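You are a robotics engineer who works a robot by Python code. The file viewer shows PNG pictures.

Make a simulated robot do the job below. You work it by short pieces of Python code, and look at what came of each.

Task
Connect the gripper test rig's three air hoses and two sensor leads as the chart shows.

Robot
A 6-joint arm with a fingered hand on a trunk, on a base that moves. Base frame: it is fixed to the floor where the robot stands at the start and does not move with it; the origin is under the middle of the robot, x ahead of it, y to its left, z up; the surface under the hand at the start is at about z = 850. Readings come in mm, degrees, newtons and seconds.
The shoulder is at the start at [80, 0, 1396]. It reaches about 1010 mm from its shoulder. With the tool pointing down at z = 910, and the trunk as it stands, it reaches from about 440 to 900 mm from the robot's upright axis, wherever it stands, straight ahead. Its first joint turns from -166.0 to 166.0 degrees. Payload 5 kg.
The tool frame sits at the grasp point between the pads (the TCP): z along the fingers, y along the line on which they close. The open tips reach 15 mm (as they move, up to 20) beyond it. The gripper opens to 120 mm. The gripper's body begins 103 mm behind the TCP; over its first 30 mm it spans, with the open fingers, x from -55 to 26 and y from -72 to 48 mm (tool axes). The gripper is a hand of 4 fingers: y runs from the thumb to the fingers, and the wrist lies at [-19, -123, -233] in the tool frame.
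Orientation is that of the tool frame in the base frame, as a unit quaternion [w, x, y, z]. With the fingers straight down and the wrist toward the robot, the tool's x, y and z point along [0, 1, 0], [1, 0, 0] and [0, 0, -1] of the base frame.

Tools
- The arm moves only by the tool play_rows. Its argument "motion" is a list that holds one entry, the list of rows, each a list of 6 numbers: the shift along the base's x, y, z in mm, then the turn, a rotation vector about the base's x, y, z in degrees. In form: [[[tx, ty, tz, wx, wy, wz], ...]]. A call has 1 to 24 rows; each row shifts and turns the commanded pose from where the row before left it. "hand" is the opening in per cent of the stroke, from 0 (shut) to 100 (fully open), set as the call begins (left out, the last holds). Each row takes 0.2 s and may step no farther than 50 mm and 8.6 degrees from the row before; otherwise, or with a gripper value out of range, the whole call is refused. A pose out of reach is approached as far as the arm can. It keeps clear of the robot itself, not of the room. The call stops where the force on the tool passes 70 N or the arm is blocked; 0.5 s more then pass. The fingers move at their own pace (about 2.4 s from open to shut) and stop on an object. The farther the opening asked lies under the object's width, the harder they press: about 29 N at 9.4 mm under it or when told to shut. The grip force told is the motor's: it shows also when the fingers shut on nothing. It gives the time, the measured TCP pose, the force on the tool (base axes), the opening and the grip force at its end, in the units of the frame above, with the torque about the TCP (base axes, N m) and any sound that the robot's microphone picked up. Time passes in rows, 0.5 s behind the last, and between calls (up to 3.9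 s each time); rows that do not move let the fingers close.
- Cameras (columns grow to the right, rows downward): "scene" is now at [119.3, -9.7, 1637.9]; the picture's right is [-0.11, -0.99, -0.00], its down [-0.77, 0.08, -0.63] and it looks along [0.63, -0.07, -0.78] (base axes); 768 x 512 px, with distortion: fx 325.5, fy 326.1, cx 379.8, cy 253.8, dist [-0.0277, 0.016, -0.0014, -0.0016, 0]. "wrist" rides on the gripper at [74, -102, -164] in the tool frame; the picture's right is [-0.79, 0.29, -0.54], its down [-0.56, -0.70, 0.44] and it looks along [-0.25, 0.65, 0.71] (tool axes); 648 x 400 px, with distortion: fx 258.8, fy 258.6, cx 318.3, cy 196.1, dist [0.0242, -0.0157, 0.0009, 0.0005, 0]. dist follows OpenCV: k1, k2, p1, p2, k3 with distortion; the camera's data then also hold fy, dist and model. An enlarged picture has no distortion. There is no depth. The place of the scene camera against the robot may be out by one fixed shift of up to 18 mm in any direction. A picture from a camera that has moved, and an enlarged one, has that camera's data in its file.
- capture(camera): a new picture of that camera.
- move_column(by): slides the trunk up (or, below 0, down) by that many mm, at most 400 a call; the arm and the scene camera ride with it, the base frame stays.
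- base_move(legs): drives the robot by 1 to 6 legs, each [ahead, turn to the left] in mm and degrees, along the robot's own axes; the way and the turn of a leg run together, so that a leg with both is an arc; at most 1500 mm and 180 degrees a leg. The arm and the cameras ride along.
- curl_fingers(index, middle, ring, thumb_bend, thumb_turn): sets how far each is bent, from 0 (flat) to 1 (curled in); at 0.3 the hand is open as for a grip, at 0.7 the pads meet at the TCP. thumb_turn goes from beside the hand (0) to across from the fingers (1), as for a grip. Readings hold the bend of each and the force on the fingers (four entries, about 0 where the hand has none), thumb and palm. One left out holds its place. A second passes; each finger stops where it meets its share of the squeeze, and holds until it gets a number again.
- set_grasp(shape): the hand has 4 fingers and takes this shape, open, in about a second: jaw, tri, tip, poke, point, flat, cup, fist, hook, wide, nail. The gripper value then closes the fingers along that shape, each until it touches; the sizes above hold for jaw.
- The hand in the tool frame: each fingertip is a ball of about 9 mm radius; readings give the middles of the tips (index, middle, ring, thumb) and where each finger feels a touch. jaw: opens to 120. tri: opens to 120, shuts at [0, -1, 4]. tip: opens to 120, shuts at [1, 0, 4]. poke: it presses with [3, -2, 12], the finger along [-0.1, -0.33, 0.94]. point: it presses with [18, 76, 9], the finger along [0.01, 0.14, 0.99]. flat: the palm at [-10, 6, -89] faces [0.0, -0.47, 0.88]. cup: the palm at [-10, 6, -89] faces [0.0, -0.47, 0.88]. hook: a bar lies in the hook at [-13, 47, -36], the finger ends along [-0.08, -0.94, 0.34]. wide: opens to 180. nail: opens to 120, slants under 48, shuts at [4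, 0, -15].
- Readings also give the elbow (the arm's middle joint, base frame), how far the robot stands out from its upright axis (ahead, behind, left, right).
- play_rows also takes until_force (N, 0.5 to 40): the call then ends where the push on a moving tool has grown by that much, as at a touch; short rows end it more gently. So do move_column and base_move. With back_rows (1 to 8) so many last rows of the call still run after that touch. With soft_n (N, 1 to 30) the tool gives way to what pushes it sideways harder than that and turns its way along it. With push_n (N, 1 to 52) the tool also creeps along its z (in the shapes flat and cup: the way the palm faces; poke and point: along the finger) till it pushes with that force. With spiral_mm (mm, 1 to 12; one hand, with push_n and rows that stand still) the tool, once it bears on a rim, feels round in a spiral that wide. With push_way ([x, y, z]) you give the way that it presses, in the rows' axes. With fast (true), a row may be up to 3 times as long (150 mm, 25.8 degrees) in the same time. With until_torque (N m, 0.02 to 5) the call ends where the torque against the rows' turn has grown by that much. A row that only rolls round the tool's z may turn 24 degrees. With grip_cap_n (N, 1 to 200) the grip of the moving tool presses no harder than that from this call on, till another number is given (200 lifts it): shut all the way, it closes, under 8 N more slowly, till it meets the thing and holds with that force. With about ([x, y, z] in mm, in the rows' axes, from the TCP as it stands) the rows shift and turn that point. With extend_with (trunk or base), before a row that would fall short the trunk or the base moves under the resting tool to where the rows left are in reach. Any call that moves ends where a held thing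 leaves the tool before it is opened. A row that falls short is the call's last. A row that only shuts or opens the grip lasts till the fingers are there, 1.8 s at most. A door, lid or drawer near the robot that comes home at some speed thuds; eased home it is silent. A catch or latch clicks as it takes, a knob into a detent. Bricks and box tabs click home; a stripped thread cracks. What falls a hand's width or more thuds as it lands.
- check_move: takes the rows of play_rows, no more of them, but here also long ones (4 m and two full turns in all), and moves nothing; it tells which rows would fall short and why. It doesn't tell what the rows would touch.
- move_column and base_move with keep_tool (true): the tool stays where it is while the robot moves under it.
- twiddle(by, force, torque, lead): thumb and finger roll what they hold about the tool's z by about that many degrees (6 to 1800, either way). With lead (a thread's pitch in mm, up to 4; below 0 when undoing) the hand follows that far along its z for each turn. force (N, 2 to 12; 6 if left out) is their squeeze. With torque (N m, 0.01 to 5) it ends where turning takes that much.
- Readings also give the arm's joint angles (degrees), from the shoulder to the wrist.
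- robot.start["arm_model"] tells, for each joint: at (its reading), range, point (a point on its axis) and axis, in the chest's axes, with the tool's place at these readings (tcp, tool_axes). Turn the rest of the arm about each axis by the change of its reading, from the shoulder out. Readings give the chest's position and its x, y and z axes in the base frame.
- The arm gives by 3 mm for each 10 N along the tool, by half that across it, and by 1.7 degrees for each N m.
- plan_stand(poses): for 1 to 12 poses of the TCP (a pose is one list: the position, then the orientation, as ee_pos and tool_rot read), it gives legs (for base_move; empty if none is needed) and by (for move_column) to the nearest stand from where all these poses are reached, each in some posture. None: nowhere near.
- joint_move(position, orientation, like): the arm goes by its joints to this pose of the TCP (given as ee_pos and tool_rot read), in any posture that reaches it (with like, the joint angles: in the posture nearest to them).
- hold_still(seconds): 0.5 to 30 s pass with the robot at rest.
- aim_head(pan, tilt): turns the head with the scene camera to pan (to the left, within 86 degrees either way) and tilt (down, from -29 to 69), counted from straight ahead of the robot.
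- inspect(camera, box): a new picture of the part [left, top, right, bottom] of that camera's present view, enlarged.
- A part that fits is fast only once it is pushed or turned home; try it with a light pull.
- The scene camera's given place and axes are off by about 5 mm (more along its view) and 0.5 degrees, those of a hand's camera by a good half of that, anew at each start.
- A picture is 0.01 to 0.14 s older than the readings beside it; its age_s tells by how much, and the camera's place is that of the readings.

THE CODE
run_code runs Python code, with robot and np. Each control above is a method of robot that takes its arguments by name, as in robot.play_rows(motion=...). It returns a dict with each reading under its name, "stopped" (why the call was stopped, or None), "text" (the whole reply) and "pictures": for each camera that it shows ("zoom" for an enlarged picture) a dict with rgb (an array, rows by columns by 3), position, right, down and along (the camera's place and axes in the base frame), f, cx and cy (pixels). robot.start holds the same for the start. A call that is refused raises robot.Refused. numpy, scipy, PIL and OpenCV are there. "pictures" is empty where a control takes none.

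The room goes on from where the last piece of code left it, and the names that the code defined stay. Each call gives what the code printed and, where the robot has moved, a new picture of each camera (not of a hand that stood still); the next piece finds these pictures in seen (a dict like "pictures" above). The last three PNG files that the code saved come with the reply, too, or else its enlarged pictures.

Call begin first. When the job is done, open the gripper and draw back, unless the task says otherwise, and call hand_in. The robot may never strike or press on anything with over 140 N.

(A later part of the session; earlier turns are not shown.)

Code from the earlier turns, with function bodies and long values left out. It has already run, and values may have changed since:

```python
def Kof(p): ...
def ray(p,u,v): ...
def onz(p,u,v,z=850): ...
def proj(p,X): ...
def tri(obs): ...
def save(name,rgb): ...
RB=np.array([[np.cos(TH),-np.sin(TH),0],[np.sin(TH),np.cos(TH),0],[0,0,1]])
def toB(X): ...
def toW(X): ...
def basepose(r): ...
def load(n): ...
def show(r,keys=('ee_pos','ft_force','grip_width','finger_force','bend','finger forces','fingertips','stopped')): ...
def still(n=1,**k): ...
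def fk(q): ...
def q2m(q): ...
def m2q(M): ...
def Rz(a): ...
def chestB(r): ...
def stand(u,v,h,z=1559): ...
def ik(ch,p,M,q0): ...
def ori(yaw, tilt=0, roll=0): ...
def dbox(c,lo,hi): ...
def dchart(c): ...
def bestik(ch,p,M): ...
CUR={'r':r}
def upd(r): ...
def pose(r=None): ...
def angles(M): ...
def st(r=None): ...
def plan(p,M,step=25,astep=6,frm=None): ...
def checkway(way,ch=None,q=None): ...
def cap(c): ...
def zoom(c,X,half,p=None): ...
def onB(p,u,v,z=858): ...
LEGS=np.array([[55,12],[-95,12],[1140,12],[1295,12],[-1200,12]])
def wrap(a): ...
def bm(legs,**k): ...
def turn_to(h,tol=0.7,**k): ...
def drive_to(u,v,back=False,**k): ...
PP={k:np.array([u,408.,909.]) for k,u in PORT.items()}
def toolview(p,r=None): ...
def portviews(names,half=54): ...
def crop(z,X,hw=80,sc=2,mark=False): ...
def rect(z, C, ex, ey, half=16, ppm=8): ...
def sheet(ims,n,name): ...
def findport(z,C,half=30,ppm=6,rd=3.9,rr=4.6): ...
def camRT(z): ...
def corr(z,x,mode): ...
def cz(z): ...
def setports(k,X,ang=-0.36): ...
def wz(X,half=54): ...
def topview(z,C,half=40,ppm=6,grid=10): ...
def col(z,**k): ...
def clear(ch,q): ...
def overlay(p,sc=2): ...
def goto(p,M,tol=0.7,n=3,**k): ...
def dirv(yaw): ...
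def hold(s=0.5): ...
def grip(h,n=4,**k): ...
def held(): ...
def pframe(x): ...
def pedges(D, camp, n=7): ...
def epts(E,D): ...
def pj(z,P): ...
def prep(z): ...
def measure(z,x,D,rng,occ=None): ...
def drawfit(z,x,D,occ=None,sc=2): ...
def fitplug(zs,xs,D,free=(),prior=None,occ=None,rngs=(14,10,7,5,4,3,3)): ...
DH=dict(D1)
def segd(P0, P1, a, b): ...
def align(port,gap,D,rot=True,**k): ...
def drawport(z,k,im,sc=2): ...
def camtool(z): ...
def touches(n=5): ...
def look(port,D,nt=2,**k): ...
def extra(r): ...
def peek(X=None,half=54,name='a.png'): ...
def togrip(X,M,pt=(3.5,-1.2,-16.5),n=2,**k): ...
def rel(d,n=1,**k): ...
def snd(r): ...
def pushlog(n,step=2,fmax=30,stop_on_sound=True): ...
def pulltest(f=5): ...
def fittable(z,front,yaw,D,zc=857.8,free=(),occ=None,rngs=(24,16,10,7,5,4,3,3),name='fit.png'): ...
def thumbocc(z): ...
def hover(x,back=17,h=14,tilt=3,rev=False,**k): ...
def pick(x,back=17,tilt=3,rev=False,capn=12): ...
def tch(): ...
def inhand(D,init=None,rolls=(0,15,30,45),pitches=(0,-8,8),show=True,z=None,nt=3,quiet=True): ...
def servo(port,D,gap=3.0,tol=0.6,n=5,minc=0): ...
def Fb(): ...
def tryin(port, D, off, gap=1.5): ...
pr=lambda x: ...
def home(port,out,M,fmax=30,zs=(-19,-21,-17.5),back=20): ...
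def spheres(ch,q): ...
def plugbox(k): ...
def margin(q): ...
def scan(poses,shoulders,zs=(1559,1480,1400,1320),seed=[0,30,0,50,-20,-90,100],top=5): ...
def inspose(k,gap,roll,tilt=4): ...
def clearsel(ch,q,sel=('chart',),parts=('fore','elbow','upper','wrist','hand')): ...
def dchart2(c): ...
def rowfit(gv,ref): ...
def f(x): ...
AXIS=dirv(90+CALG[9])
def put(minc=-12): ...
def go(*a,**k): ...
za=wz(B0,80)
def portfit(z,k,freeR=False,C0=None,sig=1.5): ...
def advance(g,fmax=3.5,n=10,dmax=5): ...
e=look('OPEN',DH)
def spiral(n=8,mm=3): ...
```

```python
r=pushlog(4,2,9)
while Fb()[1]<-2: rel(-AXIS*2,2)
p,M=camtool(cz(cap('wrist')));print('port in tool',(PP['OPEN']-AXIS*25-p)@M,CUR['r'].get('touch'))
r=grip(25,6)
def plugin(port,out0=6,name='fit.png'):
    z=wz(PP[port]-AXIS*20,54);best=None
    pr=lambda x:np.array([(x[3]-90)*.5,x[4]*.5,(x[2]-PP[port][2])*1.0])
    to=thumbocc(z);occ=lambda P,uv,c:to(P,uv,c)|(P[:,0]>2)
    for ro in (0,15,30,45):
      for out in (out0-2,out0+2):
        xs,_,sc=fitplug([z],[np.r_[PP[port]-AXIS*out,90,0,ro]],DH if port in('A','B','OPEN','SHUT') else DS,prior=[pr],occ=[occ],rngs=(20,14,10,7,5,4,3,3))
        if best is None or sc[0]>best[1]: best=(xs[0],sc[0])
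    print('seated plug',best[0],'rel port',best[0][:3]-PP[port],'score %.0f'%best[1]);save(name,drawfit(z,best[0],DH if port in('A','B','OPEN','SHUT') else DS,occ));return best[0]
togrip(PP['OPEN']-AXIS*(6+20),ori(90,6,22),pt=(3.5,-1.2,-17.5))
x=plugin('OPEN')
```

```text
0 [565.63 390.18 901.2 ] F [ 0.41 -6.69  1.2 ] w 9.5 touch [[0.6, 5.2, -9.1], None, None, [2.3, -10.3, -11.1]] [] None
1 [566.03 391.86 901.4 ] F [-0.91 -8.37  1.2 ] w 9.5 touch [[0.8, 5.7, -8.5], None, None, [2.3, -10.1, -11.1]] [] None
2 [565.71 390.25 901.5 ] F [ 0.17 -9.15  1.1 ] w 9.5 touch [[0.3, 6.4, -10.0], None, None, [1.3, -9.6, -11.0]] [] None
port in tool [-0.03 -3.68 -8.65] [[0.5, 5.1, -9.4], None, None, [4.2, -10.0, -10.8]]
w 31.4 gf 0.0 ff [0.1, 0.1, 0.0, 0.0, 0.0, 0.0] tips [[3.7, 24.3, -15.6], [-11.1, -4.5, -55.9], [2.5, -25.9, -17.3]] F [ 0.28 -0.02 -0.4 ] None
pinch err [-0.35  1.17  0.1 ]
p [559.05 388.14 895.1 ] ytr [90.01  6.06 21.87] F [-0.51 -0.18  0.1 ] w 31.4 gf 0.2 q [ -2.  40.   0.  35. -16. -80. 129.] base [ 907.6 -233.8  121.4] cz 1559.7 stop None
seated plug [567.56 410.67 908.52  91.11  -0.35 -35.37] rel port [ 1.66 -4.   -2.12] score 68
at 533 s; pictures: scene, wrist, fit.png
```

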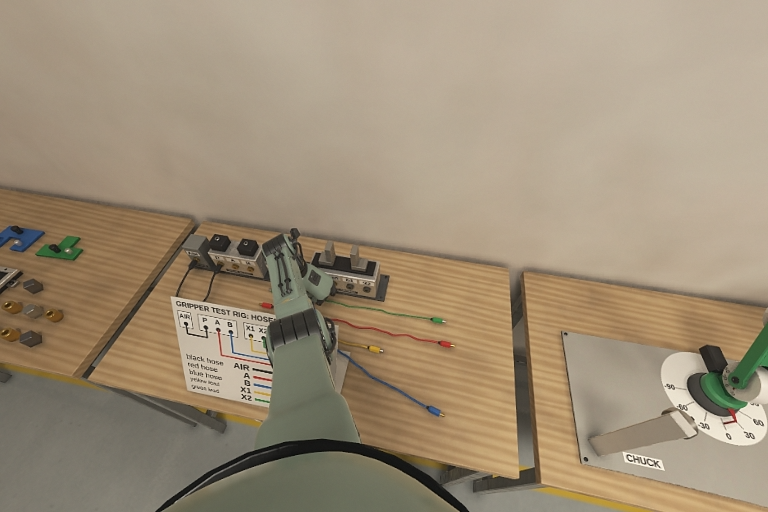

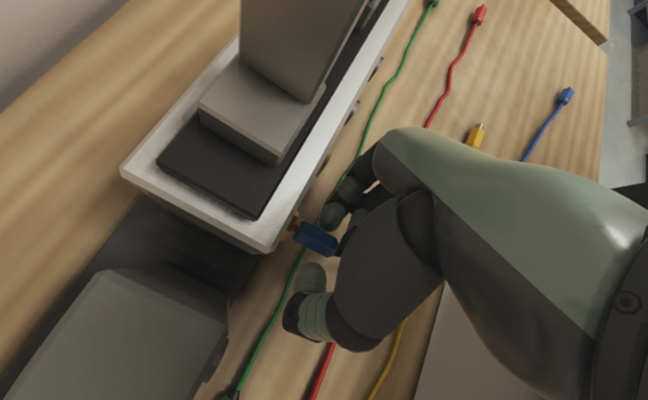

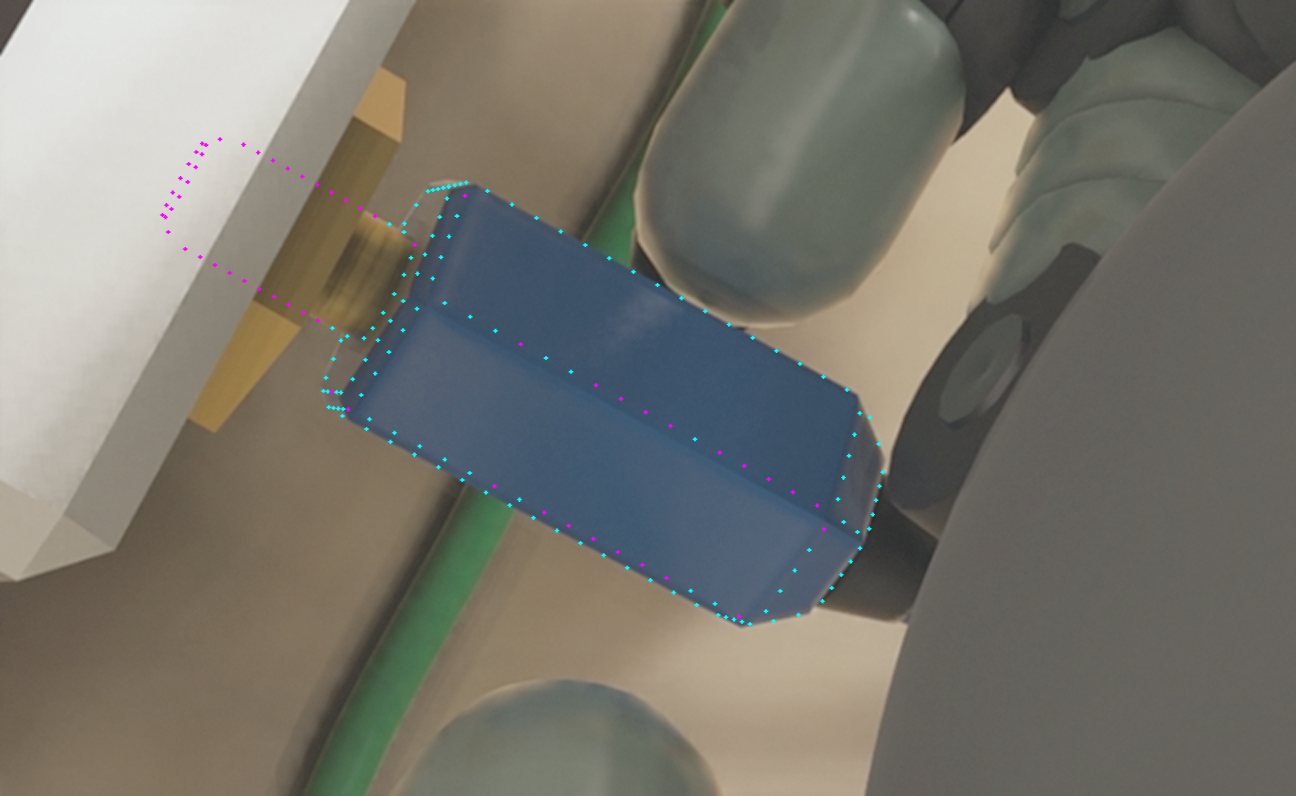

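```python
PP['OPEN']=PP['OPEN']+[1.0,0.4,0]
s=home('OPEN',4.8,ori(90,6,22),zs=(-17.5,-19,-16))
z=peek()
if s: pulltest(5)
```

```text
pinch err [ 0.23 -0.13  2.21]
p [561.21 388.7  895.5 ] ytr [90.55  6.17 21.85] F [-0.24 -0.34  0.2 ] w 31.4 gf 0.1 q [ -2.  40.   0.  36. -16. -81. 129.] base [ 907.6 -233.8  121.4] cz 1559.7 stop None
w 10.2 gf 29.2 ff [23.3, 0.0, 0.0, 0.0, 20.4, 0.0] tips [[6.8, 13.7, -15.0], [-11.1, -3.7, -68.2], [4.1, -15.2, -16.6]] F [ 2.34 -3.13 -0.1 ] None
[[7.5, 9.1, -17.0], None, None, [3.1, -8.9, -15.3]]
0 adv 0.3 F [ 1.62 -6.56 -0.2 ] gf 28.9 w 11.1 [] None
1 adv 1.3 F [  0.86 -10.55  -0.4 ] gf 29.1 w 11.1 [] None
2 adv 2.3 F [  1.32 -12.13  -0.4 ] gf 28.4 w 11.1 [] None
3 adv 3.5 F [  0.38 -13.49   0.3 ] gf 28.9 w 9.8 [] None
4 adv 4.9 F [  0.47 -16.33   1.9 ] gf 29.1 w 10.9 [] None
5 adv 8.6 F [ -1.14 -12.82   1.6 ] gf 28.4 w 10.3 ['heard: snap'] None
0 [561.01 396.23 893.3 ] F [ -0.96 -17.58   2.8 ] w 10.3 touch [[4.9, 7.0, -17.1], None, None, [3.4, -8.6, -17.0]] [] None
  pull [561.1  396.58 893.6 ] [  1.24 -13.4   -0.1 ] [] None
  pull [561.34 395.99 893.9 ] [-1.55 -5.21 -0.7 ] [] None
  pull [561.14 396.08 894.8 ] [-1.14 -0.07 -1.2 ] [] None
  pull [561.05 395.87 894.8 ] [ 0.42  1.03 -1.7 ] [] None
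  pull [561.25 395.65 894.7 ] [-1.78  3.09 -0.1 ] [] None
  pull [562.57 395.2  896.2 ] [0.85 6.46 0.7 ] [] None
at 547 s; pictures: scene, wrist, a.png
```

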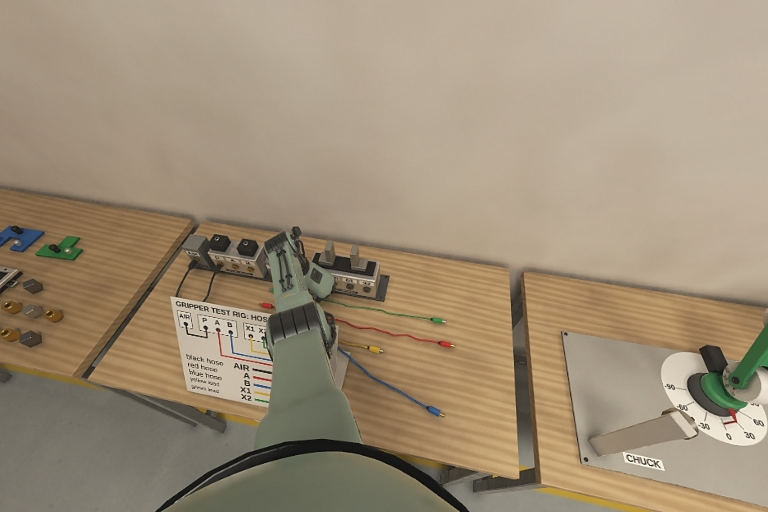

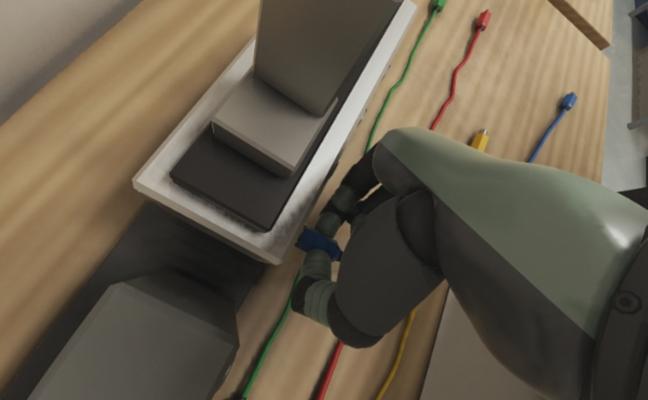

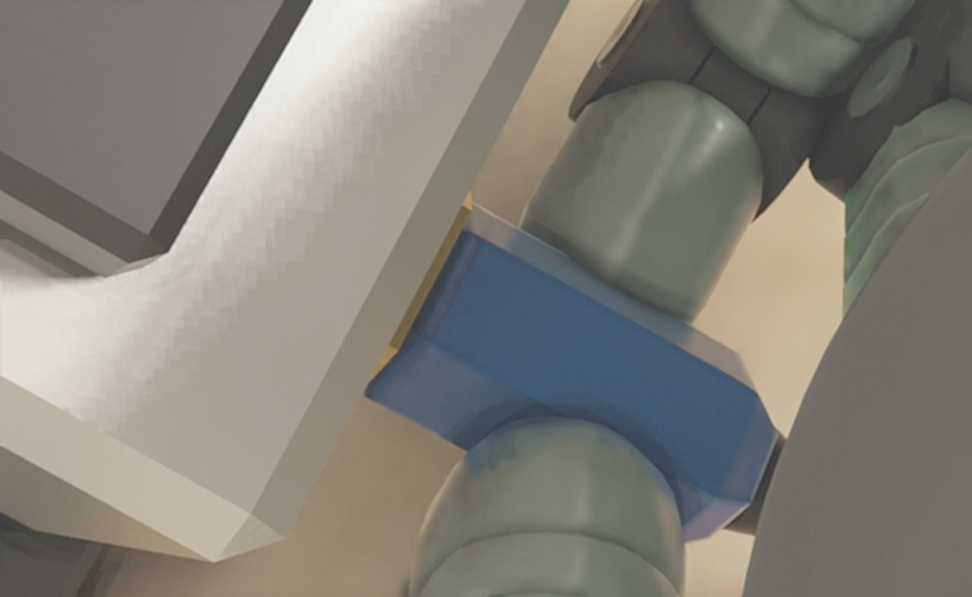

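```python
def release(port):
    r=grip(26,6);p,M=pose()
    go(d=-M[:,2]*22,step=8,minc=-8,quiet=True);go(d=[0,-15,35],step=10,minc=-3);plugbox(port)
release('OPEN')
z=peek(PP['OPEN']-AXIS*15,name='b.png')
go(p=[700,350,1020],M=ori(95,4,20))
go(p=[930,330,1000],M=ori(100,3,5))
turn_to(150,tol=2,keep_tool=True);bm([[200,0]],keep_tool=True);turn_to(120,tol=2,keep_tool=True);st()
go(p=[990,310,940],M=ori(45,3,0))
hold();R0=np.array([1003,312,858.]);za=wz(R0,80)
save('top.png',topview(za,R0,40,5))
```

```text
w 32.8 gf 0.1 ff [0.0, 0.0, 0.1, 0.0, 0.0, 0.0] tips [[3.2, 24.5, -15.0], [-11.1, -4.9, -55.1], [2.9, -25.4, -16.0]] F [ 0.08 -1.   -0.8 ] None
clr (23, 'finger', 'grip') p [570.13 374.58 950.3 ] ytr [90.32  6.28 21.92] F [-0.05 -0.71 -0.5 ] w 32.5 gf 0.1 q [ -2.  33.   0.  58. -16. -95. 125.] base [ 907.6 -233.8  121.4] cz 1559.2 stop None
clr (38, 'fore', 'chart') p [ 699.31  353.17 1019.7 ] ytr [95.1   3.73 20.22] F [-0.82  0.48  0.2 ] w 32.5 gf 0.0 q [   9.   23.    0.   88.  -18. -111.  103.] base [ 907.6 -233.8  121.4] cz 1559.6 stop None
clr (52, 'fore', 'chart') p [930.74 327.31 998.1 ] ytr [99.96  3.17  4.93] F [-0.83  0.34 -0.7 ] w 32.5 gf 0.0 q [  28.   11.    0.   98.  -32. -100.   77.] base [ 907.6 -233.8  121.4] cz 1559.6 stop None
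time_s: 560.8
ee_pos: [1349.4, -610.6, 998.5]
tool_rot: [-0.051, 0.869, 0.492, 0.005]
ft_force: [0.5, -0.7, 0.8]
wrist_torque: [0.04, 0.0, -0.01]
grip_width: 32.5
finger_force: 0.0
shape: nail
bend: [0.71, 0.93, 0.95, 0.48, 1.0]
finger forces: [0.0, 0.0, 0.0, 0.1, 0.0, 0.0]
fingertips: [[3.2, 24.5, -15.0], [-11.1, -4.9, -55.1], [-33.5, -9.0, -64.7], [2.9, -25.4, -16.0]]
joint angles: [42.7, 12.2, 0.0, 96.0, -31.8, -98.5, 75.7]
elbow: [1033.3, -848.4, 1170.0]
trunk travel left (down, up): [-839.0, 1.0]
robot x, y, heading: [963.3, -1023.5, 94.0]
stands out: [515.0, 296.0, 338.0, 486.0]
chest position: [961.9, -1022.3, 1559.6]
chest axes: [[-0.0663, 0.9978, 0.0], [-0.9978, -0.0663, 0.0001], [0.0001, 0.0, 1.0]]
head pan, tilt: [-20.0, 51.9]
stops so far: 3, the hardest at 76 N
stopped in leg 1: the robot was blocked (the scanner: something stands in the base's way); the commanded pose is now the measured one
Traceback (most recent call last):
  File "code89", line 9, in <module>
    turn_to(150,tol=2,keep_tool=True);bm([[200,0]],keep_tool=True);turn_to(120,tol=2,keep_tool=True);st()
    ~~~~~~~^^^^^^^^^^^^^^^^^^^^^^^^^^
  File "code17", line 13, in turn_to
    bm([[0,e]],**k)
    ~~^^^^^^^^^^^^^
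  File "code17", line 7, in bm
    if r['stopped']: print(r['text']);raise RuntimeError('base stopped')
                                      ^^^^^^^^^^^^^^^^^^^^^^^^^^^^^^^^^^
RuntimeError: base stopped
at 561 s; pictures: scene, wrist, b.png
```

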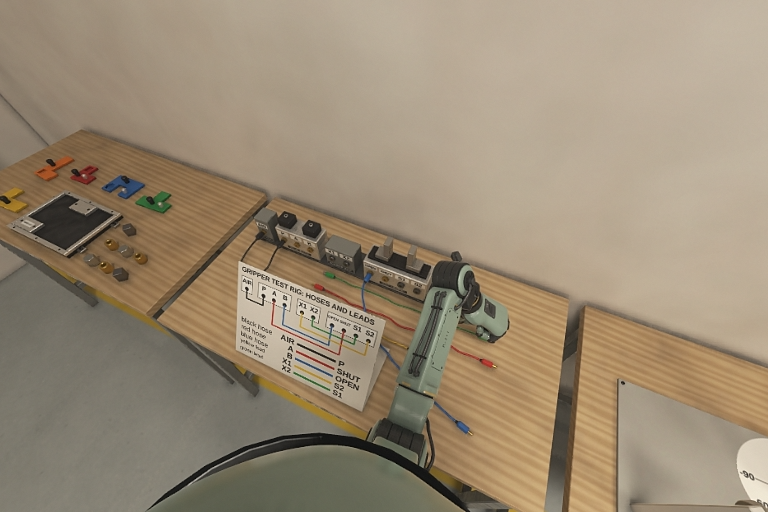

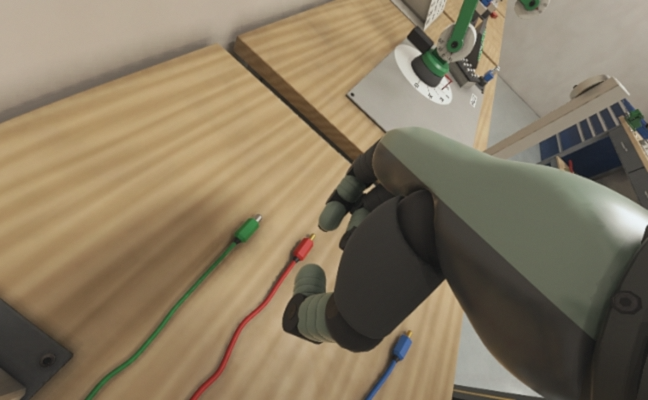

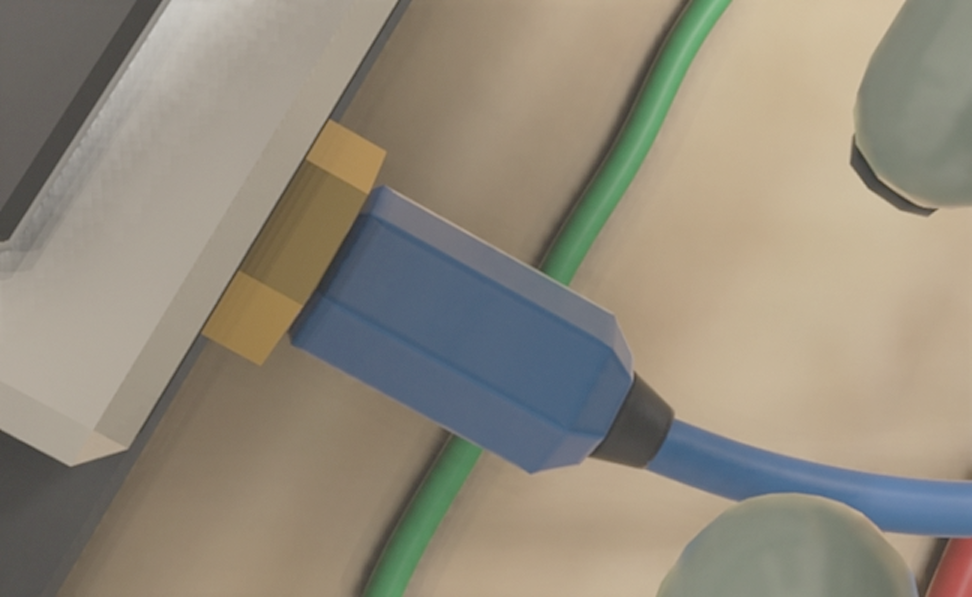

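```python
st()
turn_to(128,tol=2,keep_tool=True)
bm([[-70,0]],keep_tool=True);st()
turn_to(150,tol=2,keep_tool=True);st()
```

```text
p [927.41 327.32 998.5 ] ytr [100.38   3.39   4.8 ] F [ 0.84 -0.2   0.8 ] w 32.5 gf 0.0 q [ 43.  12.   0.  96. -32. -98.  76.] base [ 908.9 -237.7  135.2] cz 1559.6 stop stopped in leg 1: the robot was blocked (the scanner: something stands in the base's way); the commanded pose is now the measured one
p [924.25 329.87 998.3 ] ytr [100.21   3.32   4.71] F [-0.25 -0.62 -0.2 ] w 32.5 gf 0.1 q [ 30.  20.   0.  85. -33. -99.  82.] base [ 949.7 -291.5  127.9] cz 1559.1 stop None
p [927.71 330.77 997.  ] ytr [100.21   3.18   4.92] F [-0.7   0.19 -0.8 ] w 32.5 gf 0.0 q [ 55.  23.   0.  80. -32. -96.  81.] base [ 948.1 -292.1  150. ] cz 1560.1 stop None
at 568 s; pictures: scene, wrist
```

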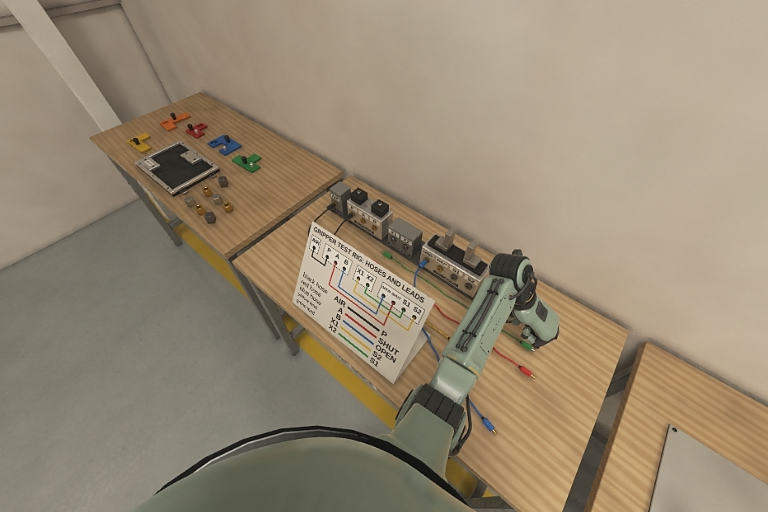

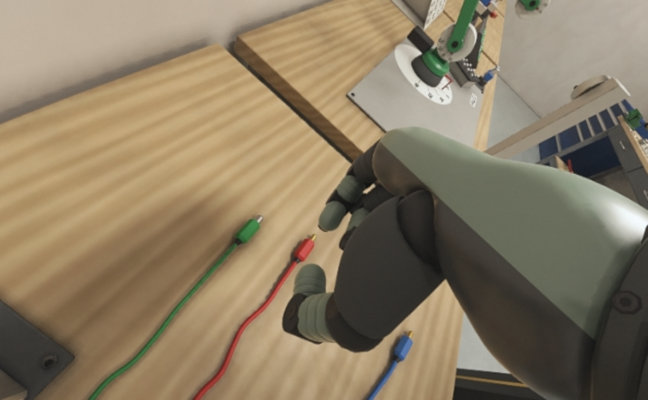

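```python
def simlegs(legs,p=None,M=None,start=None,q=None):
    u,v,h=start or basepose(CUR['r']);z=CUR['r']['chest position'][2]
    p0,M0=pose();p=p0 if p is None else p;M=M0 if M is None else M;q=np.array(CUR['r']['joint angles']) if q is None else q;worst=(1e9,);em=0;dl=1e9;mg=1e9
    for d,a in legs:
        n=max(2,int(max(abs(d)/40,abs(a)/10))+1)
        for i in range(n):
            h+=a/n/2;u+=d/n*np.cos(np.radians(h));v+=d/n*np.sin(np.radians(h));h+=a/n/2
            ch=stand(u,v,h,z);q,e=ik(ch,p,M,q);em=max(em,e);c=clear(ch,q);worst=min(worst,c);dl=min(dl,np.linalg.norm(LEGS-[u,v],axis=1).min());mg=min(mg,margin(q))
    return dict(end=np.array([u,v,h]).round(),clear=worst,ikerr=round(em,1),leg=round(dl),margin=mg,q=q.round())
def bk(legs,minc=15):
    s=simlegs(legs);print(s)
    if s['clear'][0]<minc or s['ikerr']>1 or s['leg']<335: raise RuntimeError('base move not safe')
    bm(legs,keep_tool=True);st()
go(p=[980,310,1000],M=ori(80,3,0))
bk([[200,0]])
go(p=[990,310,960],M=ori(45,3,0))
bk([[85,0],[0,-35]])
go(p=[1000,290,920],M=ori(20,3,0))
hold();R0=np.array([1003,312,858.]);za=wz(R0,80)
save('top.png',topview(za,R0,40,5))
```

```text
clr (107, 'fore', 'chart') p [982.29 307.44 999.9 ] ytr [79.88  2.75 -0.12] F [0.25 0.62 0.5 ] w 32.5 gf 0.1 q [  57.   25.    0.   75.  -38. -104.   96.] base [ 948.1 -292.1  149.9] cz 1560.1 stop None
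{'end': array([ 775., -192.,  150.]), 'clear': (63, 'fore', 'chart'), 'ikerr': 0.0, 'leg': 362, 'margin': 12, 'q': array([ 78.,  14.,   0.,  92., -36., -96.,  76.])}
p [978.35 309.97 999.5 ] ytr [80.24  2.86 -0.16] F [-0.4   0.45  0.7 ] w 32.5 gf 0.1 q [ 78.  14.   0.  92. -36. -96.  76.] base [ 776.6 -189.1  150.3] cz 1560.4 stop None
clr (53, 'fore', 'chart') p [991.48 310.31 960.5 ] ytr [45.1   3.21  0.01] F [-0.21  0.08 -0.5 ] w 32.5 gf 0.0 q [  78.   26.    0.   68.  -36. -106.  111.] base [ 776.7 -189.1  150.3] cz 1560.0 stop None
{'end': array([ 703., -147.,  115.]), 'clear': (22, 'fore', 'chart'), 'ikerr': 0.0, 'leg': 431, 'margin': 9, 'q': array([  51.,   17.,    0.,   81.,  -37., -106.,  103.])}
p [990.52 309.73 961.2 ] ytr [44.75  3.09 -0.21] F [0.65 0.17 0.7 ] w 32.5 gf 0.0 q [  50.   17.    0.   81.  -37. -106.  103.] base [ 704.8 -151.6  115. ] cz 1559.9 stop None
clr (26, 'fore', 'chart') p [1000.86  291.54  920.6 ] ytr [20.11  2.81 -0.06] F [0.71 1.02 1.4 ] w 32.5 gf 0.0 q [  54.   24.    0.   64.  -31. -110.  128.] base [ 704.8 -151.6  115. ] cz 1559.9 stop None
at 585 s; pictures: scene, wrist, top.png
```

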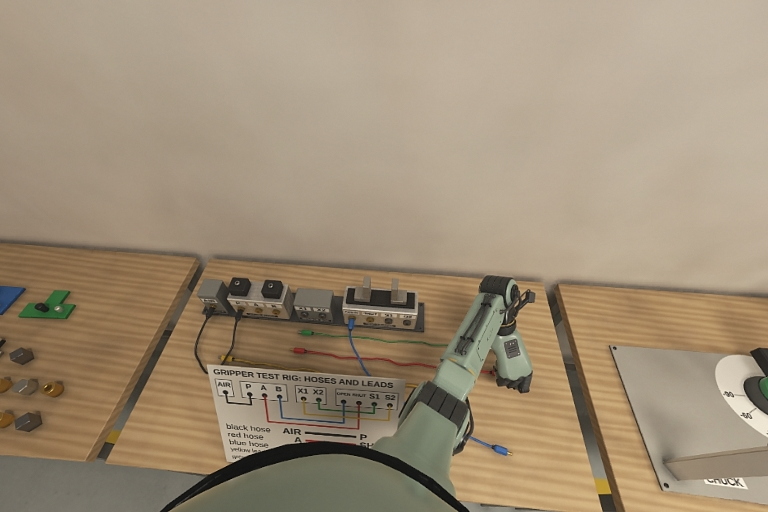

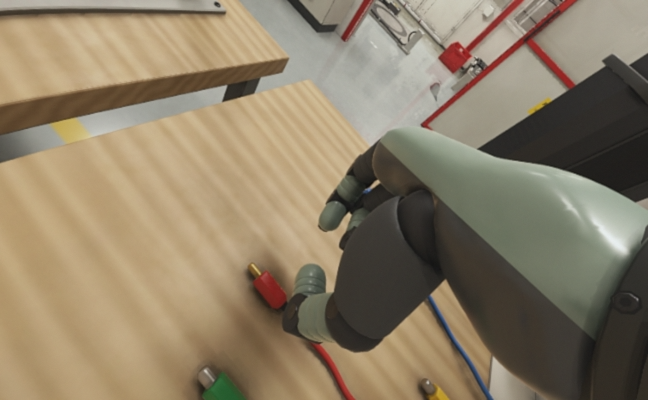

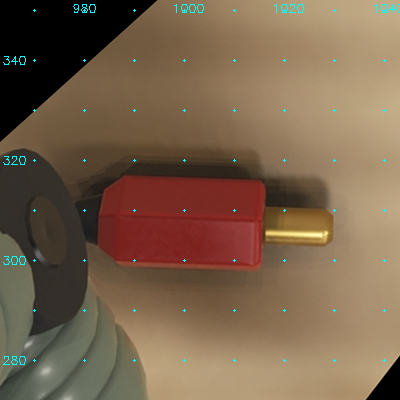

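```python
x,_=fittable(za,[1016,307],-1,DH,name=None,occ=thumbocc(za))
ch=chestB(CUR['r'])
for z in (1540,1510,1480):
    c=(ch[0]*[1,1,0]+[0,0,z],ch[1])
    for p,M in [pose(),([995,307,880],ori(x[3],4)),([995,307,838],ori(x[3],4))]:
        q,e=ik(c,p,M,CUR['r']['joint angles']);print(z,q.round(),round(e,1),clear(c,q))
```

```text
table fit [1015.7   306.9   857.71   -2.78   -0.07    1.67] score 103
1540 [  54.   24.    0.   68.  -31. -113.  125.] 0.0 (34, 'fore', 'chart')
1540 [  55.   36.    0.   40.  -20. -107.  153.] 0.0 (65, 'fore', 'chart')
1540 [ 55.  46.   0.  12. -19. -90. 159.] 1.7 (24, 'tip', 'table')
1510 [  54.   23.    0.   73.  -33. -115.  122.] 8.6 (25, 'fore', 'chart')
1510 [  55.   33.    0.   50.  -21. -114.  151.] 0.0 (43, 'elbow', 'chart')
1510 [  55.   37.    0.   35.  -20. -104.  155.] 0.0 (24, 'tip', 'table')
1480 [  54.   21.    0.   80.  -35. -115.  119.] 26.0 (16, 'fore', 'chart')
1480 [  55.   36.    0.   48.  -22. -115.  150.] 18.9 (34, 'elbow', 'chart')
1480 [  55.   34.    0.   46.  -21. -112.  152.] 0.0 (24, 'tip', 'table')
at 585 s; pictures: none, as the robot has not moved
```

```python
go(p=[997,305,885],M=ori(8,4,0))
col(1526,keep_tool=True)
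grip(24,3)
hover(x,back=18,h=20,tilt=4)
z1=wz([x[0]-5,x[1],858],54);x,_=fittable(z1,x[:2],x[3],DH,occ=thumbocc(z1),rngs=(14,10,7,5,4,3,3),name=None)
pick(x,back=18,tilt=4,capn=13)
go(p=[1020,300,900],M=ori(25,4,0),step=10);tch()
col(1559,keep_tool=True)
go(p=[1060,320,960],M=ori(55,15,-5),step=12);tch()
z=peek()
```

```text
clr (45, 'fore', 'chart') p [994.78 304.56 884.9 ] ytr [ 7.7   4.24 -0.16] F [-0.95  0.63  0.  ] w 32.5 gf 0.0 q [  54.   32.    0.   44.  -25. -104.  145.] base [ 704.8 -151.6  115. ] cz 1559.9 stop None
p [996.09 303.98 884.1 ] ytr [ 7.81  4.1  -0.09] F [-0.64 -0.03  0.3 ] w 32.5 gf 0.1 q [  54.   30.    0.   54.  -26. -111.  141.] base [ 704.8 -151.6  115. ] cz 1527.2 stop None
w 28.2 gf 0.2 ff [0.0, 0.0, 0.0, 0.0, 0.1, 0.0] tips [[4.3, 23.4, -15.5], [-11.1, -4.8, -56.4], [3.0, -24.0, -15.9]] F [-0.2   0.23 -0.6 ] None
pinch err [-1.42 -1.55 -1.3 ]
p [993.29 306.57 860.6 ] ytr [-2.64  4.43  0.05] F [ 0.28 -0.02 -0.2 ] w 27.6 gf 0.1 q [  55.   36.    0.   39.  -20. -106.  154.] base [ 704.8 -151.6  115. ] cz 1527.2 stop None
table fit [1014.3   306.86  857.73   -1.6     0.01    2.53] score 83
pinch err [2.19 0.05 0.22]
p [994.15 306.8  849.9 ] ytr [-1.51  3.81  0.01] F [ 0.19 -0.37 -0.2 ] w 27.6 gf 0.2 q [  55.   37.    0.   34.  -20. -103.  154.] base [ 704.8 -151.6  115. ] cz 1527.2 stop None
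clr (21, 'tip', 'table') p [993.26 308.27 843.2 ] ytr [-1.51  3.81  0.01] F [ 0.04 -0.5   0.3 ] w 29.9 gf 0.0 q [  55.   38.    0.   31.  -20. -101.  155.] base [ 704.8 -151.6  115. ] cz 1527.2 stop stopped in row 7: the force on the tool changed by as much as was asked; the commanded pose now lies on the row's line, as far along as the tool got
[0.6, 0.0, 0.1, 0.1, 0.0, 0.0] [[7.9, 19.1, -5.3], None, None, None]
w 12.5 gf 4.8 ff [6.4, 0.1, 0.0, 0.0, 5.3, 0.0] tips [[5.0, 13.5, -14.7], [-11.0, -4.4, -67.3], [2.9, -19.6, -17.0]] F [ 0.03 -0.64  2.8 ] None
w 11.3 gf 14.0 ff [12.4, 0.0, 0.0, 0.0, 12.3, 0.0] tips [[3.6, 13.0, -15.0], [-10.9, -3.1, -69.3], [3.3, -17.1, -16.7]] F [-0.24 -0.34  4.2 ] None
[[4.7, 7.0, -14.3], None, None, [1.9, -11.0, -14.4]]
p [992.99 307.37 843.4 ] ytr [-1.5   3.77  0.12] F [-0.24 -0.34  4.2 ] w 11.3 gf 14.0 q [  55.   38.    0.   30.  -20. -101.  155.] base [ 704.8 -151.6  115. ] cz 1526.6 stop None
clr (34, 'tip', 'table') p [994.76 308.39 861.  ] ytr [-1.5   3.77  0.12] F [-0.33  0.38 -0.3 ] w 10.0 gf 13.2 q [  55.   36.    0.   39.  -20. -106.  153.] base [ 704.8 -151.6  115. ] cz 1526.6 stop None
[10.6, 0.0, 0.0, 0.0, 9.6, 0.0] [[5.0, 7.2, -14.0], None, None, [2.7, -11.1, -12.8]]
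clr (31, 'fore', 'chart') p [1018.94  299.13  898.3 ] ytr [25.33  4.28  0.02] F [-0.24  0.72  0.2 ] w 10.4 gf 13.5 q [  54.   24.    0.   66.  -33. -107.  122.] base [ 704.8 -151.6  115. ] cz 1526.6 stop None
   w 10.4 [10.9, 0.0, 0.1, 0.1, 9.9, 0.0] [[4.4, 8.3, -14.2], None, None, [3.6, -11.5, -13.2]]
p [1018.76  299.63  897.7 ] ytr [25.2   4.52 -0.06] F [-0.39  0.59 -0.3 ] w 10.4 gf 13.2 q [  54.   25.    0.   58.  -32. -102.  126.] base [ 704.8 -151.6  115. ] cz 1560.9 stop None
clr (32, 'fore', 'chart') p [1059.95  316.95  960.  ] ytr [55.06 14.58 -4.92] F [-0.08 -0.21 -0.4 ] w 10.3 gf 12.7 q [ 54.  13.   0.  83. -43. -87.  99.] base [ 704.8 -151.6  115. ] cz 1560.8 stop None
   w 10.3 [10.9, 0.0, 0.0, 0.0, 10.0, 0.0] [[4.9, 6.5, -14.0], None, None, [5.1, -11.0, -13.2]]
at 604 s; pictures: scene, wrist, a.png
```

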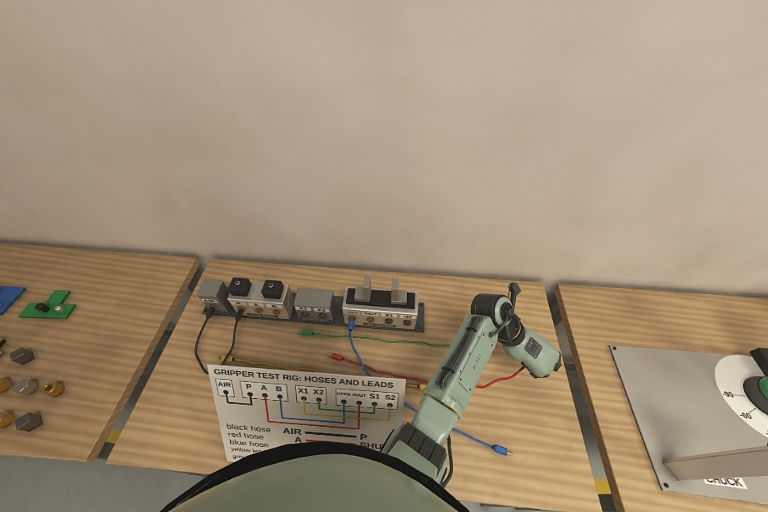

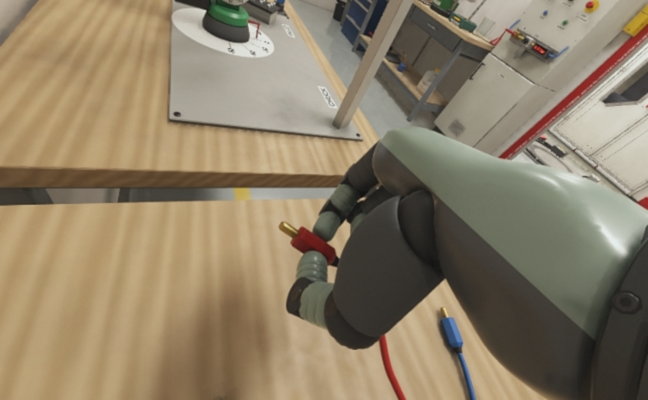

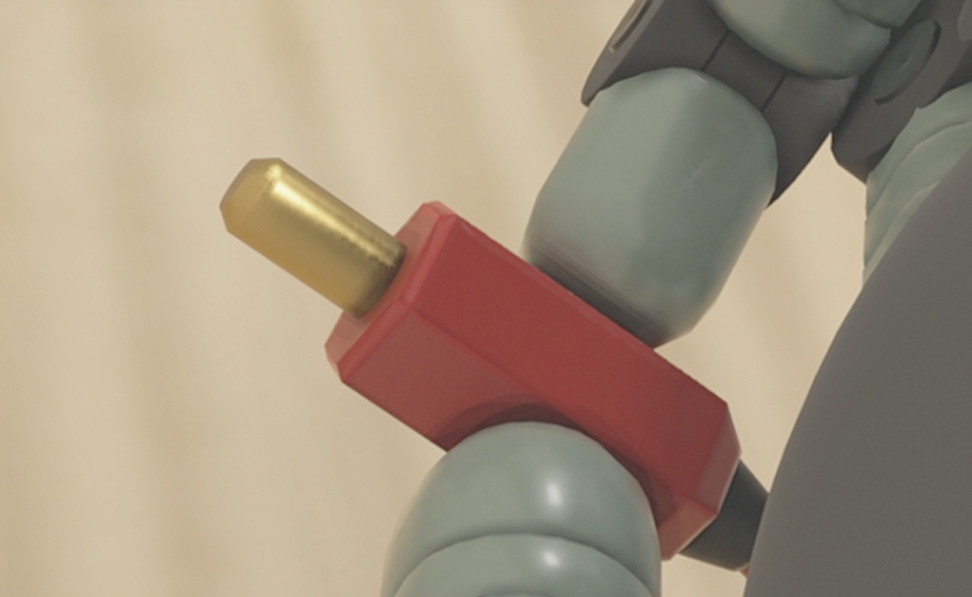

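```python
go(p=[1130,340,1080],M=ori(45,35,0),step=15);tch()
go(p=[1170,350,1230],M=ori(45,55,0),step=15);tch()
go(p=[1170,360,1350],M=ori(48,68,0),step=15);tch()
upd(robot.aim_head(pan=-35,tilt=52))
```

```text
clr (39, 'fore', 'chart') p [1131.25  343.61 1079.9 ] ytr [45.   34.96  0.24] F [ 0.25  0.62 -0.6 ] w 10.5 gf 12.7 q [ 59.  16.   0.  94. -43. -85. 107.] base [ 704.8 -151.6  115. ] cz 1560.8 stop None
   w 10.5 [10.6, 0.1, 0.0, 0.0, 9.7, 0.0] [[4.7, 7.0, -13.9], None, None, [4.7, -9.4, -13.7]]
clr (64, 'fore', 'chart') p [1169.03  345.99 1228.1 ] ytr [44.73 55.18 -0.17] F [ 0.34 -0.24  0.1 ] w 9.8 gf 12.9 q [ 61.  17.   0. 108. -46. -79. 108.] base [ 704.8 -151.6  115. ] cz 1560.8 stop None
   w 9.8 [9.8, 0.0, 0.0, 0.1, 9.5, 0.0] [[4.8, 7.1, -13.5], None, None, [2.4, -10.9, -12.7]]
clr (76, 'fore', 'chart') p [1172.08  360.89 1351.2 ] ytr [47.97 68.11 -0.01] F [0.33 0.69 0.1 ] w 9.8 gf 13.4 q [ 62.  21.   0. 117. -44. -76. 106.] base [ 704.8 -151.6  115. ] cz 1560.8 stop None
   w 9.8 [9.9, 0.1, 0.0, 0.1, 9.5, 0.0] [[4.7, 7.1, -14.0], None, None, [3.2, -9.8, -13.2]]
at 612 s; pictures: scene, wrist
```

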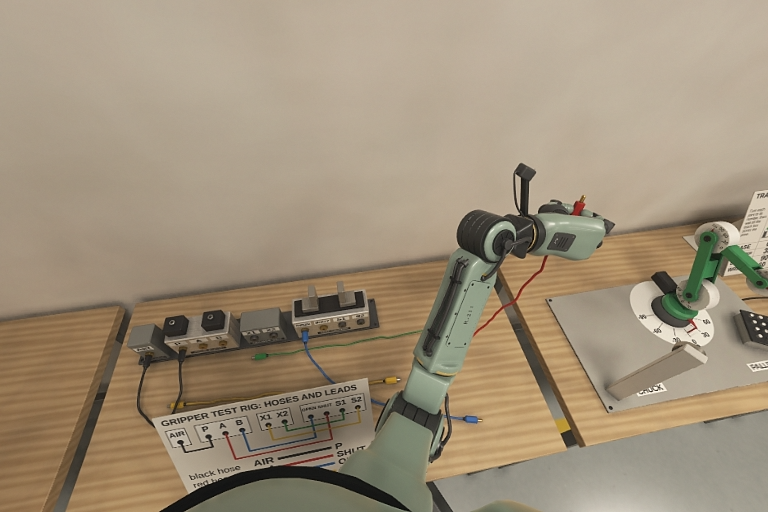

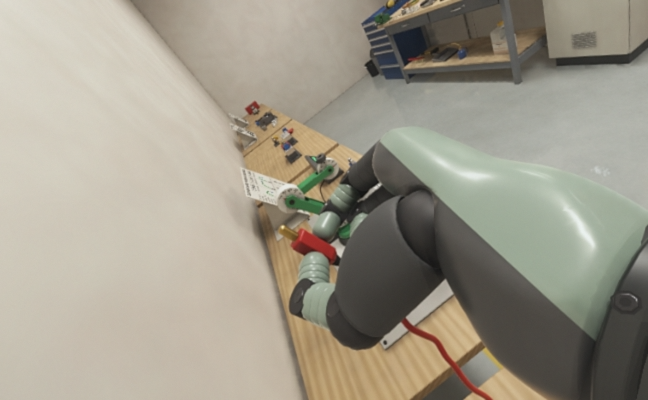

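```python
go(p=[1120,380,1385],M=ori(65,70,0),step=15);tch()
bk([[0,33]])
u,v,h=basepose(CUR['r']);bk([[-225,0]])
bk([[0,122-basepose(CUR['r'])[2]]])
upd(robot.aim_head(pan=-25,tilt=52));tch()
```

```text
clr (77, 'elbow', 'chart') p [1118.15  380.13 1384.3 ] ytr [64.87 69.74  0.25] F [-0.98  0.21 -0.1 ] w 9.8 gf 13.0 q [ 64.  19.   0. 127. -25. -75.  92.] base [ 704.8 -151.6  115. ] cz 1560.8 stop None
   w 9.8 [9.8, 0.0, 0.0, 0.0, 9.4, 0.1] [[4.4, 7.0, -12.7], None, None, [2.6, -10.0, -13.3]]
{'end': array([ 705., -152.,  148.]), 'clear': (85, 'elbow', 'chart'), 'ikerr': 0.0, 'leg': 465, 'margin': 33, 'q': array([ 97.,  23.,   0., 119., -25., -72.,  93.])}
p [1123.14  378.38 1384.2 ] ytr [64.99 70.1  -0.05] F [ 0.18  0.56 -0.2 ] w 10.1 gf 13.6 q [ 98.  23.   0. 119. -24. -71.  93.] base [ 705.4 -149.6  147.8] cz 1560.8 stop None
{'end': array([ 896., -270.,  148.]), 'clear': (109, 'fore', 'chart'), 'ikerr': 0.0, 'leg': 373, 'margin': 35, 'q': array([ 69.,  26.,   0., 114., -51., -80., 109.])}
p [1129.65  373.98 1383.5 ] ytr [64.48 70.05  0.03] F [-0.27  0.16 -0.1 ] w 8.4 gf 12.7 q [ 69.  26.   0. 114. -51. -80. 109.] base [ 893.9 -271.7  147.5] cz 1560.1 stop None
{'end': array([ 894., -272.,  122.]), 'clear': (175, 'finger', 'nbR'), 'ikerr': 0.0, 'leg': 376, 'margin': 32, 'q': array([ 41.,  23.,   0., 119., -52., -83., 108.])}
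p [1133.67  371.66 1383.9 ] ytr [64.15 70.13 -0.04] F [ 0.1   0.49 -0.8 ] w 8.0 gf 12.9 q [ 41.  23.   0. 119. -53. -83. 108.] base [ 893.5 -271.5  121.5] cz 1560.1 stop None
   w 8.0 [12.6, 0.1, 0.0, 0.1, 12.2, 0.0] [[2.1, 4.8, -9.1], None, None, [2.8, -9.7, -9.8]]
at 631 s; pictures: scene, wrist
```

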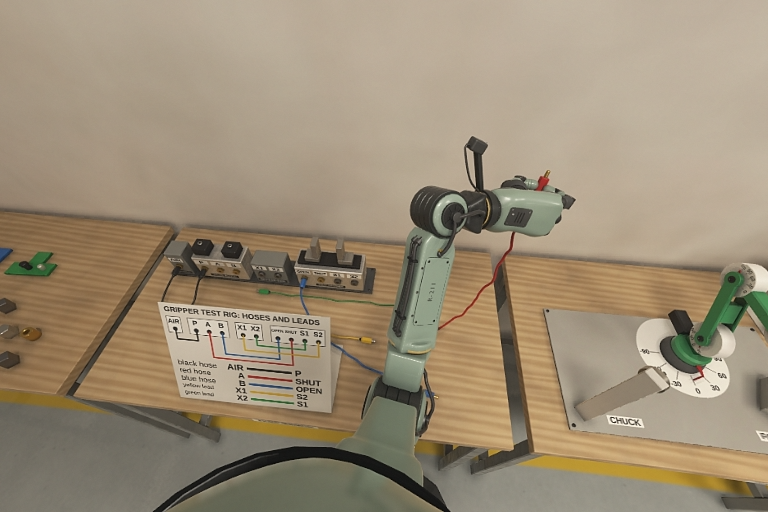

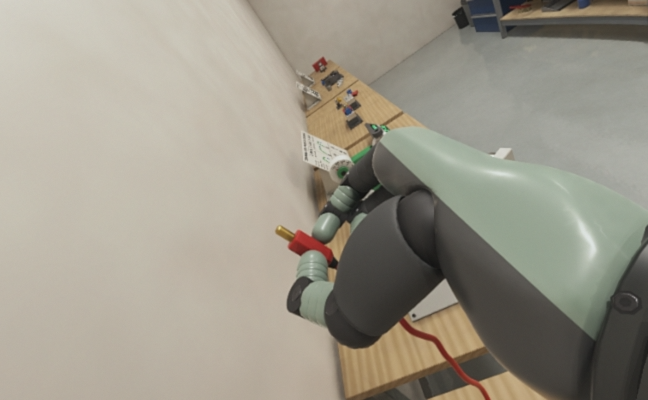

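```python
go(p=[950,400,1370],M=ori(85,70,0),step=15);tch()
go(p=[800,400,1270],M=ori(105,45,5),step=15);tch()
save('a.png',robot.inspect(camera='scene',box=[330,210,570,450])['pictures']['zoom']['rgb'])
```

```text
clr (160, 'fore', 'chart') p [ 950.08  401.78 1369.5 ] ytr [84.77 70.17 -0.05] F [ 0.99 -0.07  0.5 ] w 7.2 gf 13.4 q [ 25.  17.   0. 126. -48. -81. 106.] base [ 893.5 -271.5  121.5] cz 1560.1 stop None
   w 7.2 [12.8, 0.0, 0.0, 0.0, 12.4, 0.0] [[2.0, 4.9, -8.9], None, None, [4.3, -10.0, -9.8]]
clr (137, 'fore', 'chart') p [ 799.51  397.82 1267.5 ] ytr [105.    44.62   5.18] F [0.39 0.61 0.4 ] w 7.2 gf 13.3 q [ 16.  20.   0. 121. -34. -98.  90.] base [ 893.5 -271.5  121.5] cz 1560.1 stop None
   w 7.2 [13.0, 0.0, 0.1, 0.0, 12.7, 0.0] [[2.1, 4.7, -8.9], None, None, [4.0, -9.5, -10.0]]
at 637 s; pictures: scene, wrist, a.png
```

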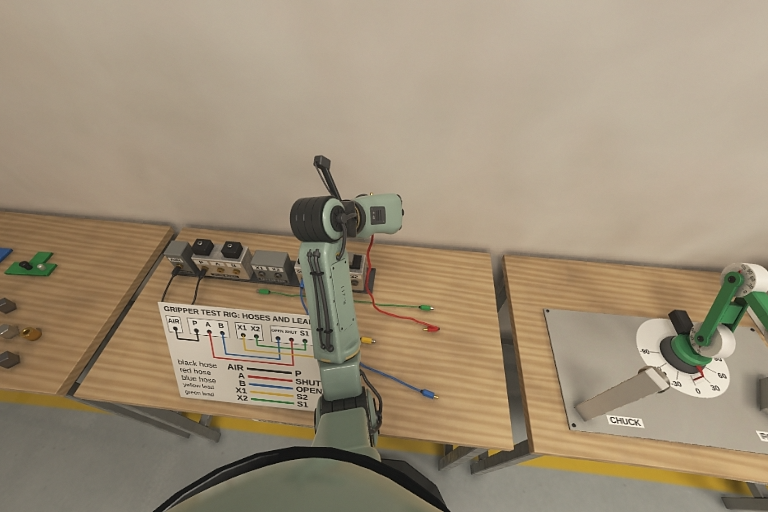

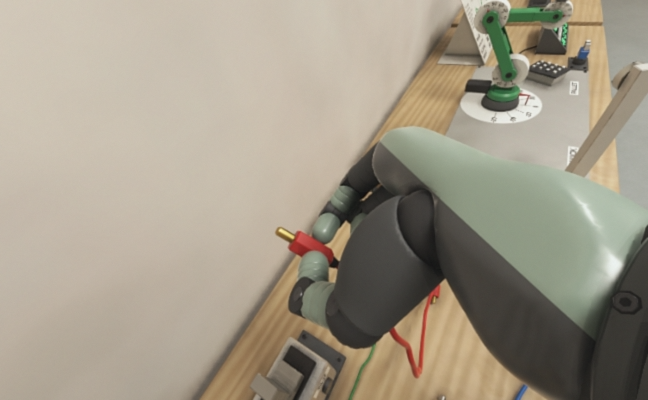

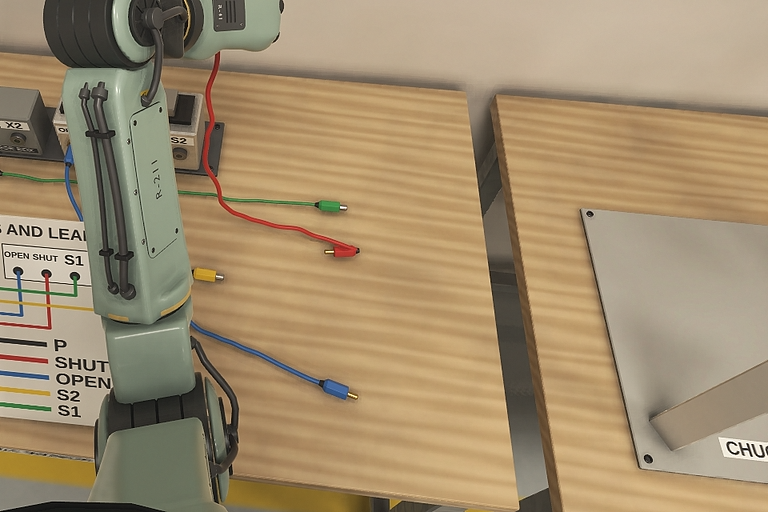

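```python
go(p=[700,385,1130],M=ori(105,20,15),step=15);tch()
go(p=[630,360,1010],M=ori(95,6,22),step=15);tch()
go(p=[624,355,950],M=ori(90,4,22),step=12);tch()
x=inhand(DH,quiet=False,pitches=(0,-10,10,-20))
```

```text
clr (98, 'fore', 'chart') p [ 703.07  385.16 1129.  ] ytr [104.88  20.48  14.99] F [-0.51 -0.18  0.6 ] w 7.2 gf 13.5 q [  10.   25.    0.   99.  -26. -107.   94.] base [ 893.5 -271.5  121.5] cz 1560.1 stop None
   w 7.2 [13.8, 0.1, 0.0, 0.0, 13.0, 0.0] [[1.1, 4.3, -8.9], None, None, [3.6, -10.5, -9.7]]
clr (56, 'finger', 'grip') p [ 625.88  363.57 1012.1 ] ytr [95.01  5.93 22.  ] F [0.04 0.56 0.5 ] w 7.2 gf 13.3 q [   6.   30.    0.   74.  -16. -104.  110.] base [ 893.5 -271.5  121.5] cz 1561.6 stop None
   w 7.2 [13.7, 0.0, 0.0, 0.0, 13.4, 0.2] [[0.0, 4.8, -8.6], None, None, [4.1, -9.8, -9.8]]
clr (35, 'fore', 'chart') p [626.66 351.9  948.  ] ytr [90.49  4.16 21.96] F [-0.53  0.6   0.  ] w 7.2 gf 13.6 q [  5.  30.   0.  64. -15. -97. 116.] base [ 893.5 -271.5  121.5] cz 1561.6 stop None
   w 7.2 [13.7, 0.0, 0.1, 0.0, 13.3, 0.0] [[0.5, 5.2, -9.5], None, None, [3.5, -9.9, -10.3]]
  score 72 [627.25 372.78 957.51  91.39  -4.05  75.48] tool [21.16 -2.7  -6.46] touchmid [ 2.62 -2.53 -9.52] prior [ 0.87 -0.34  0.38]
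  score 71 [627.27 372.76 957.37  91.42  -3.91  75.14] tool [21.13 -2.62 -6.34] touchmid [ 2.62 -2.53 -9.52] prior [ 0.62 -0.5   0.32]
  score 71 [627.27 372.76 957.37  91.41  -3.91  75.28] tool [21.13 -2.63 -6.34] touchmid [ 2.62 -2.53 -9.52] prior [ 0.64 -0.5   0.33]
at 646 s; pictures: scene, wrist, fit.png
```

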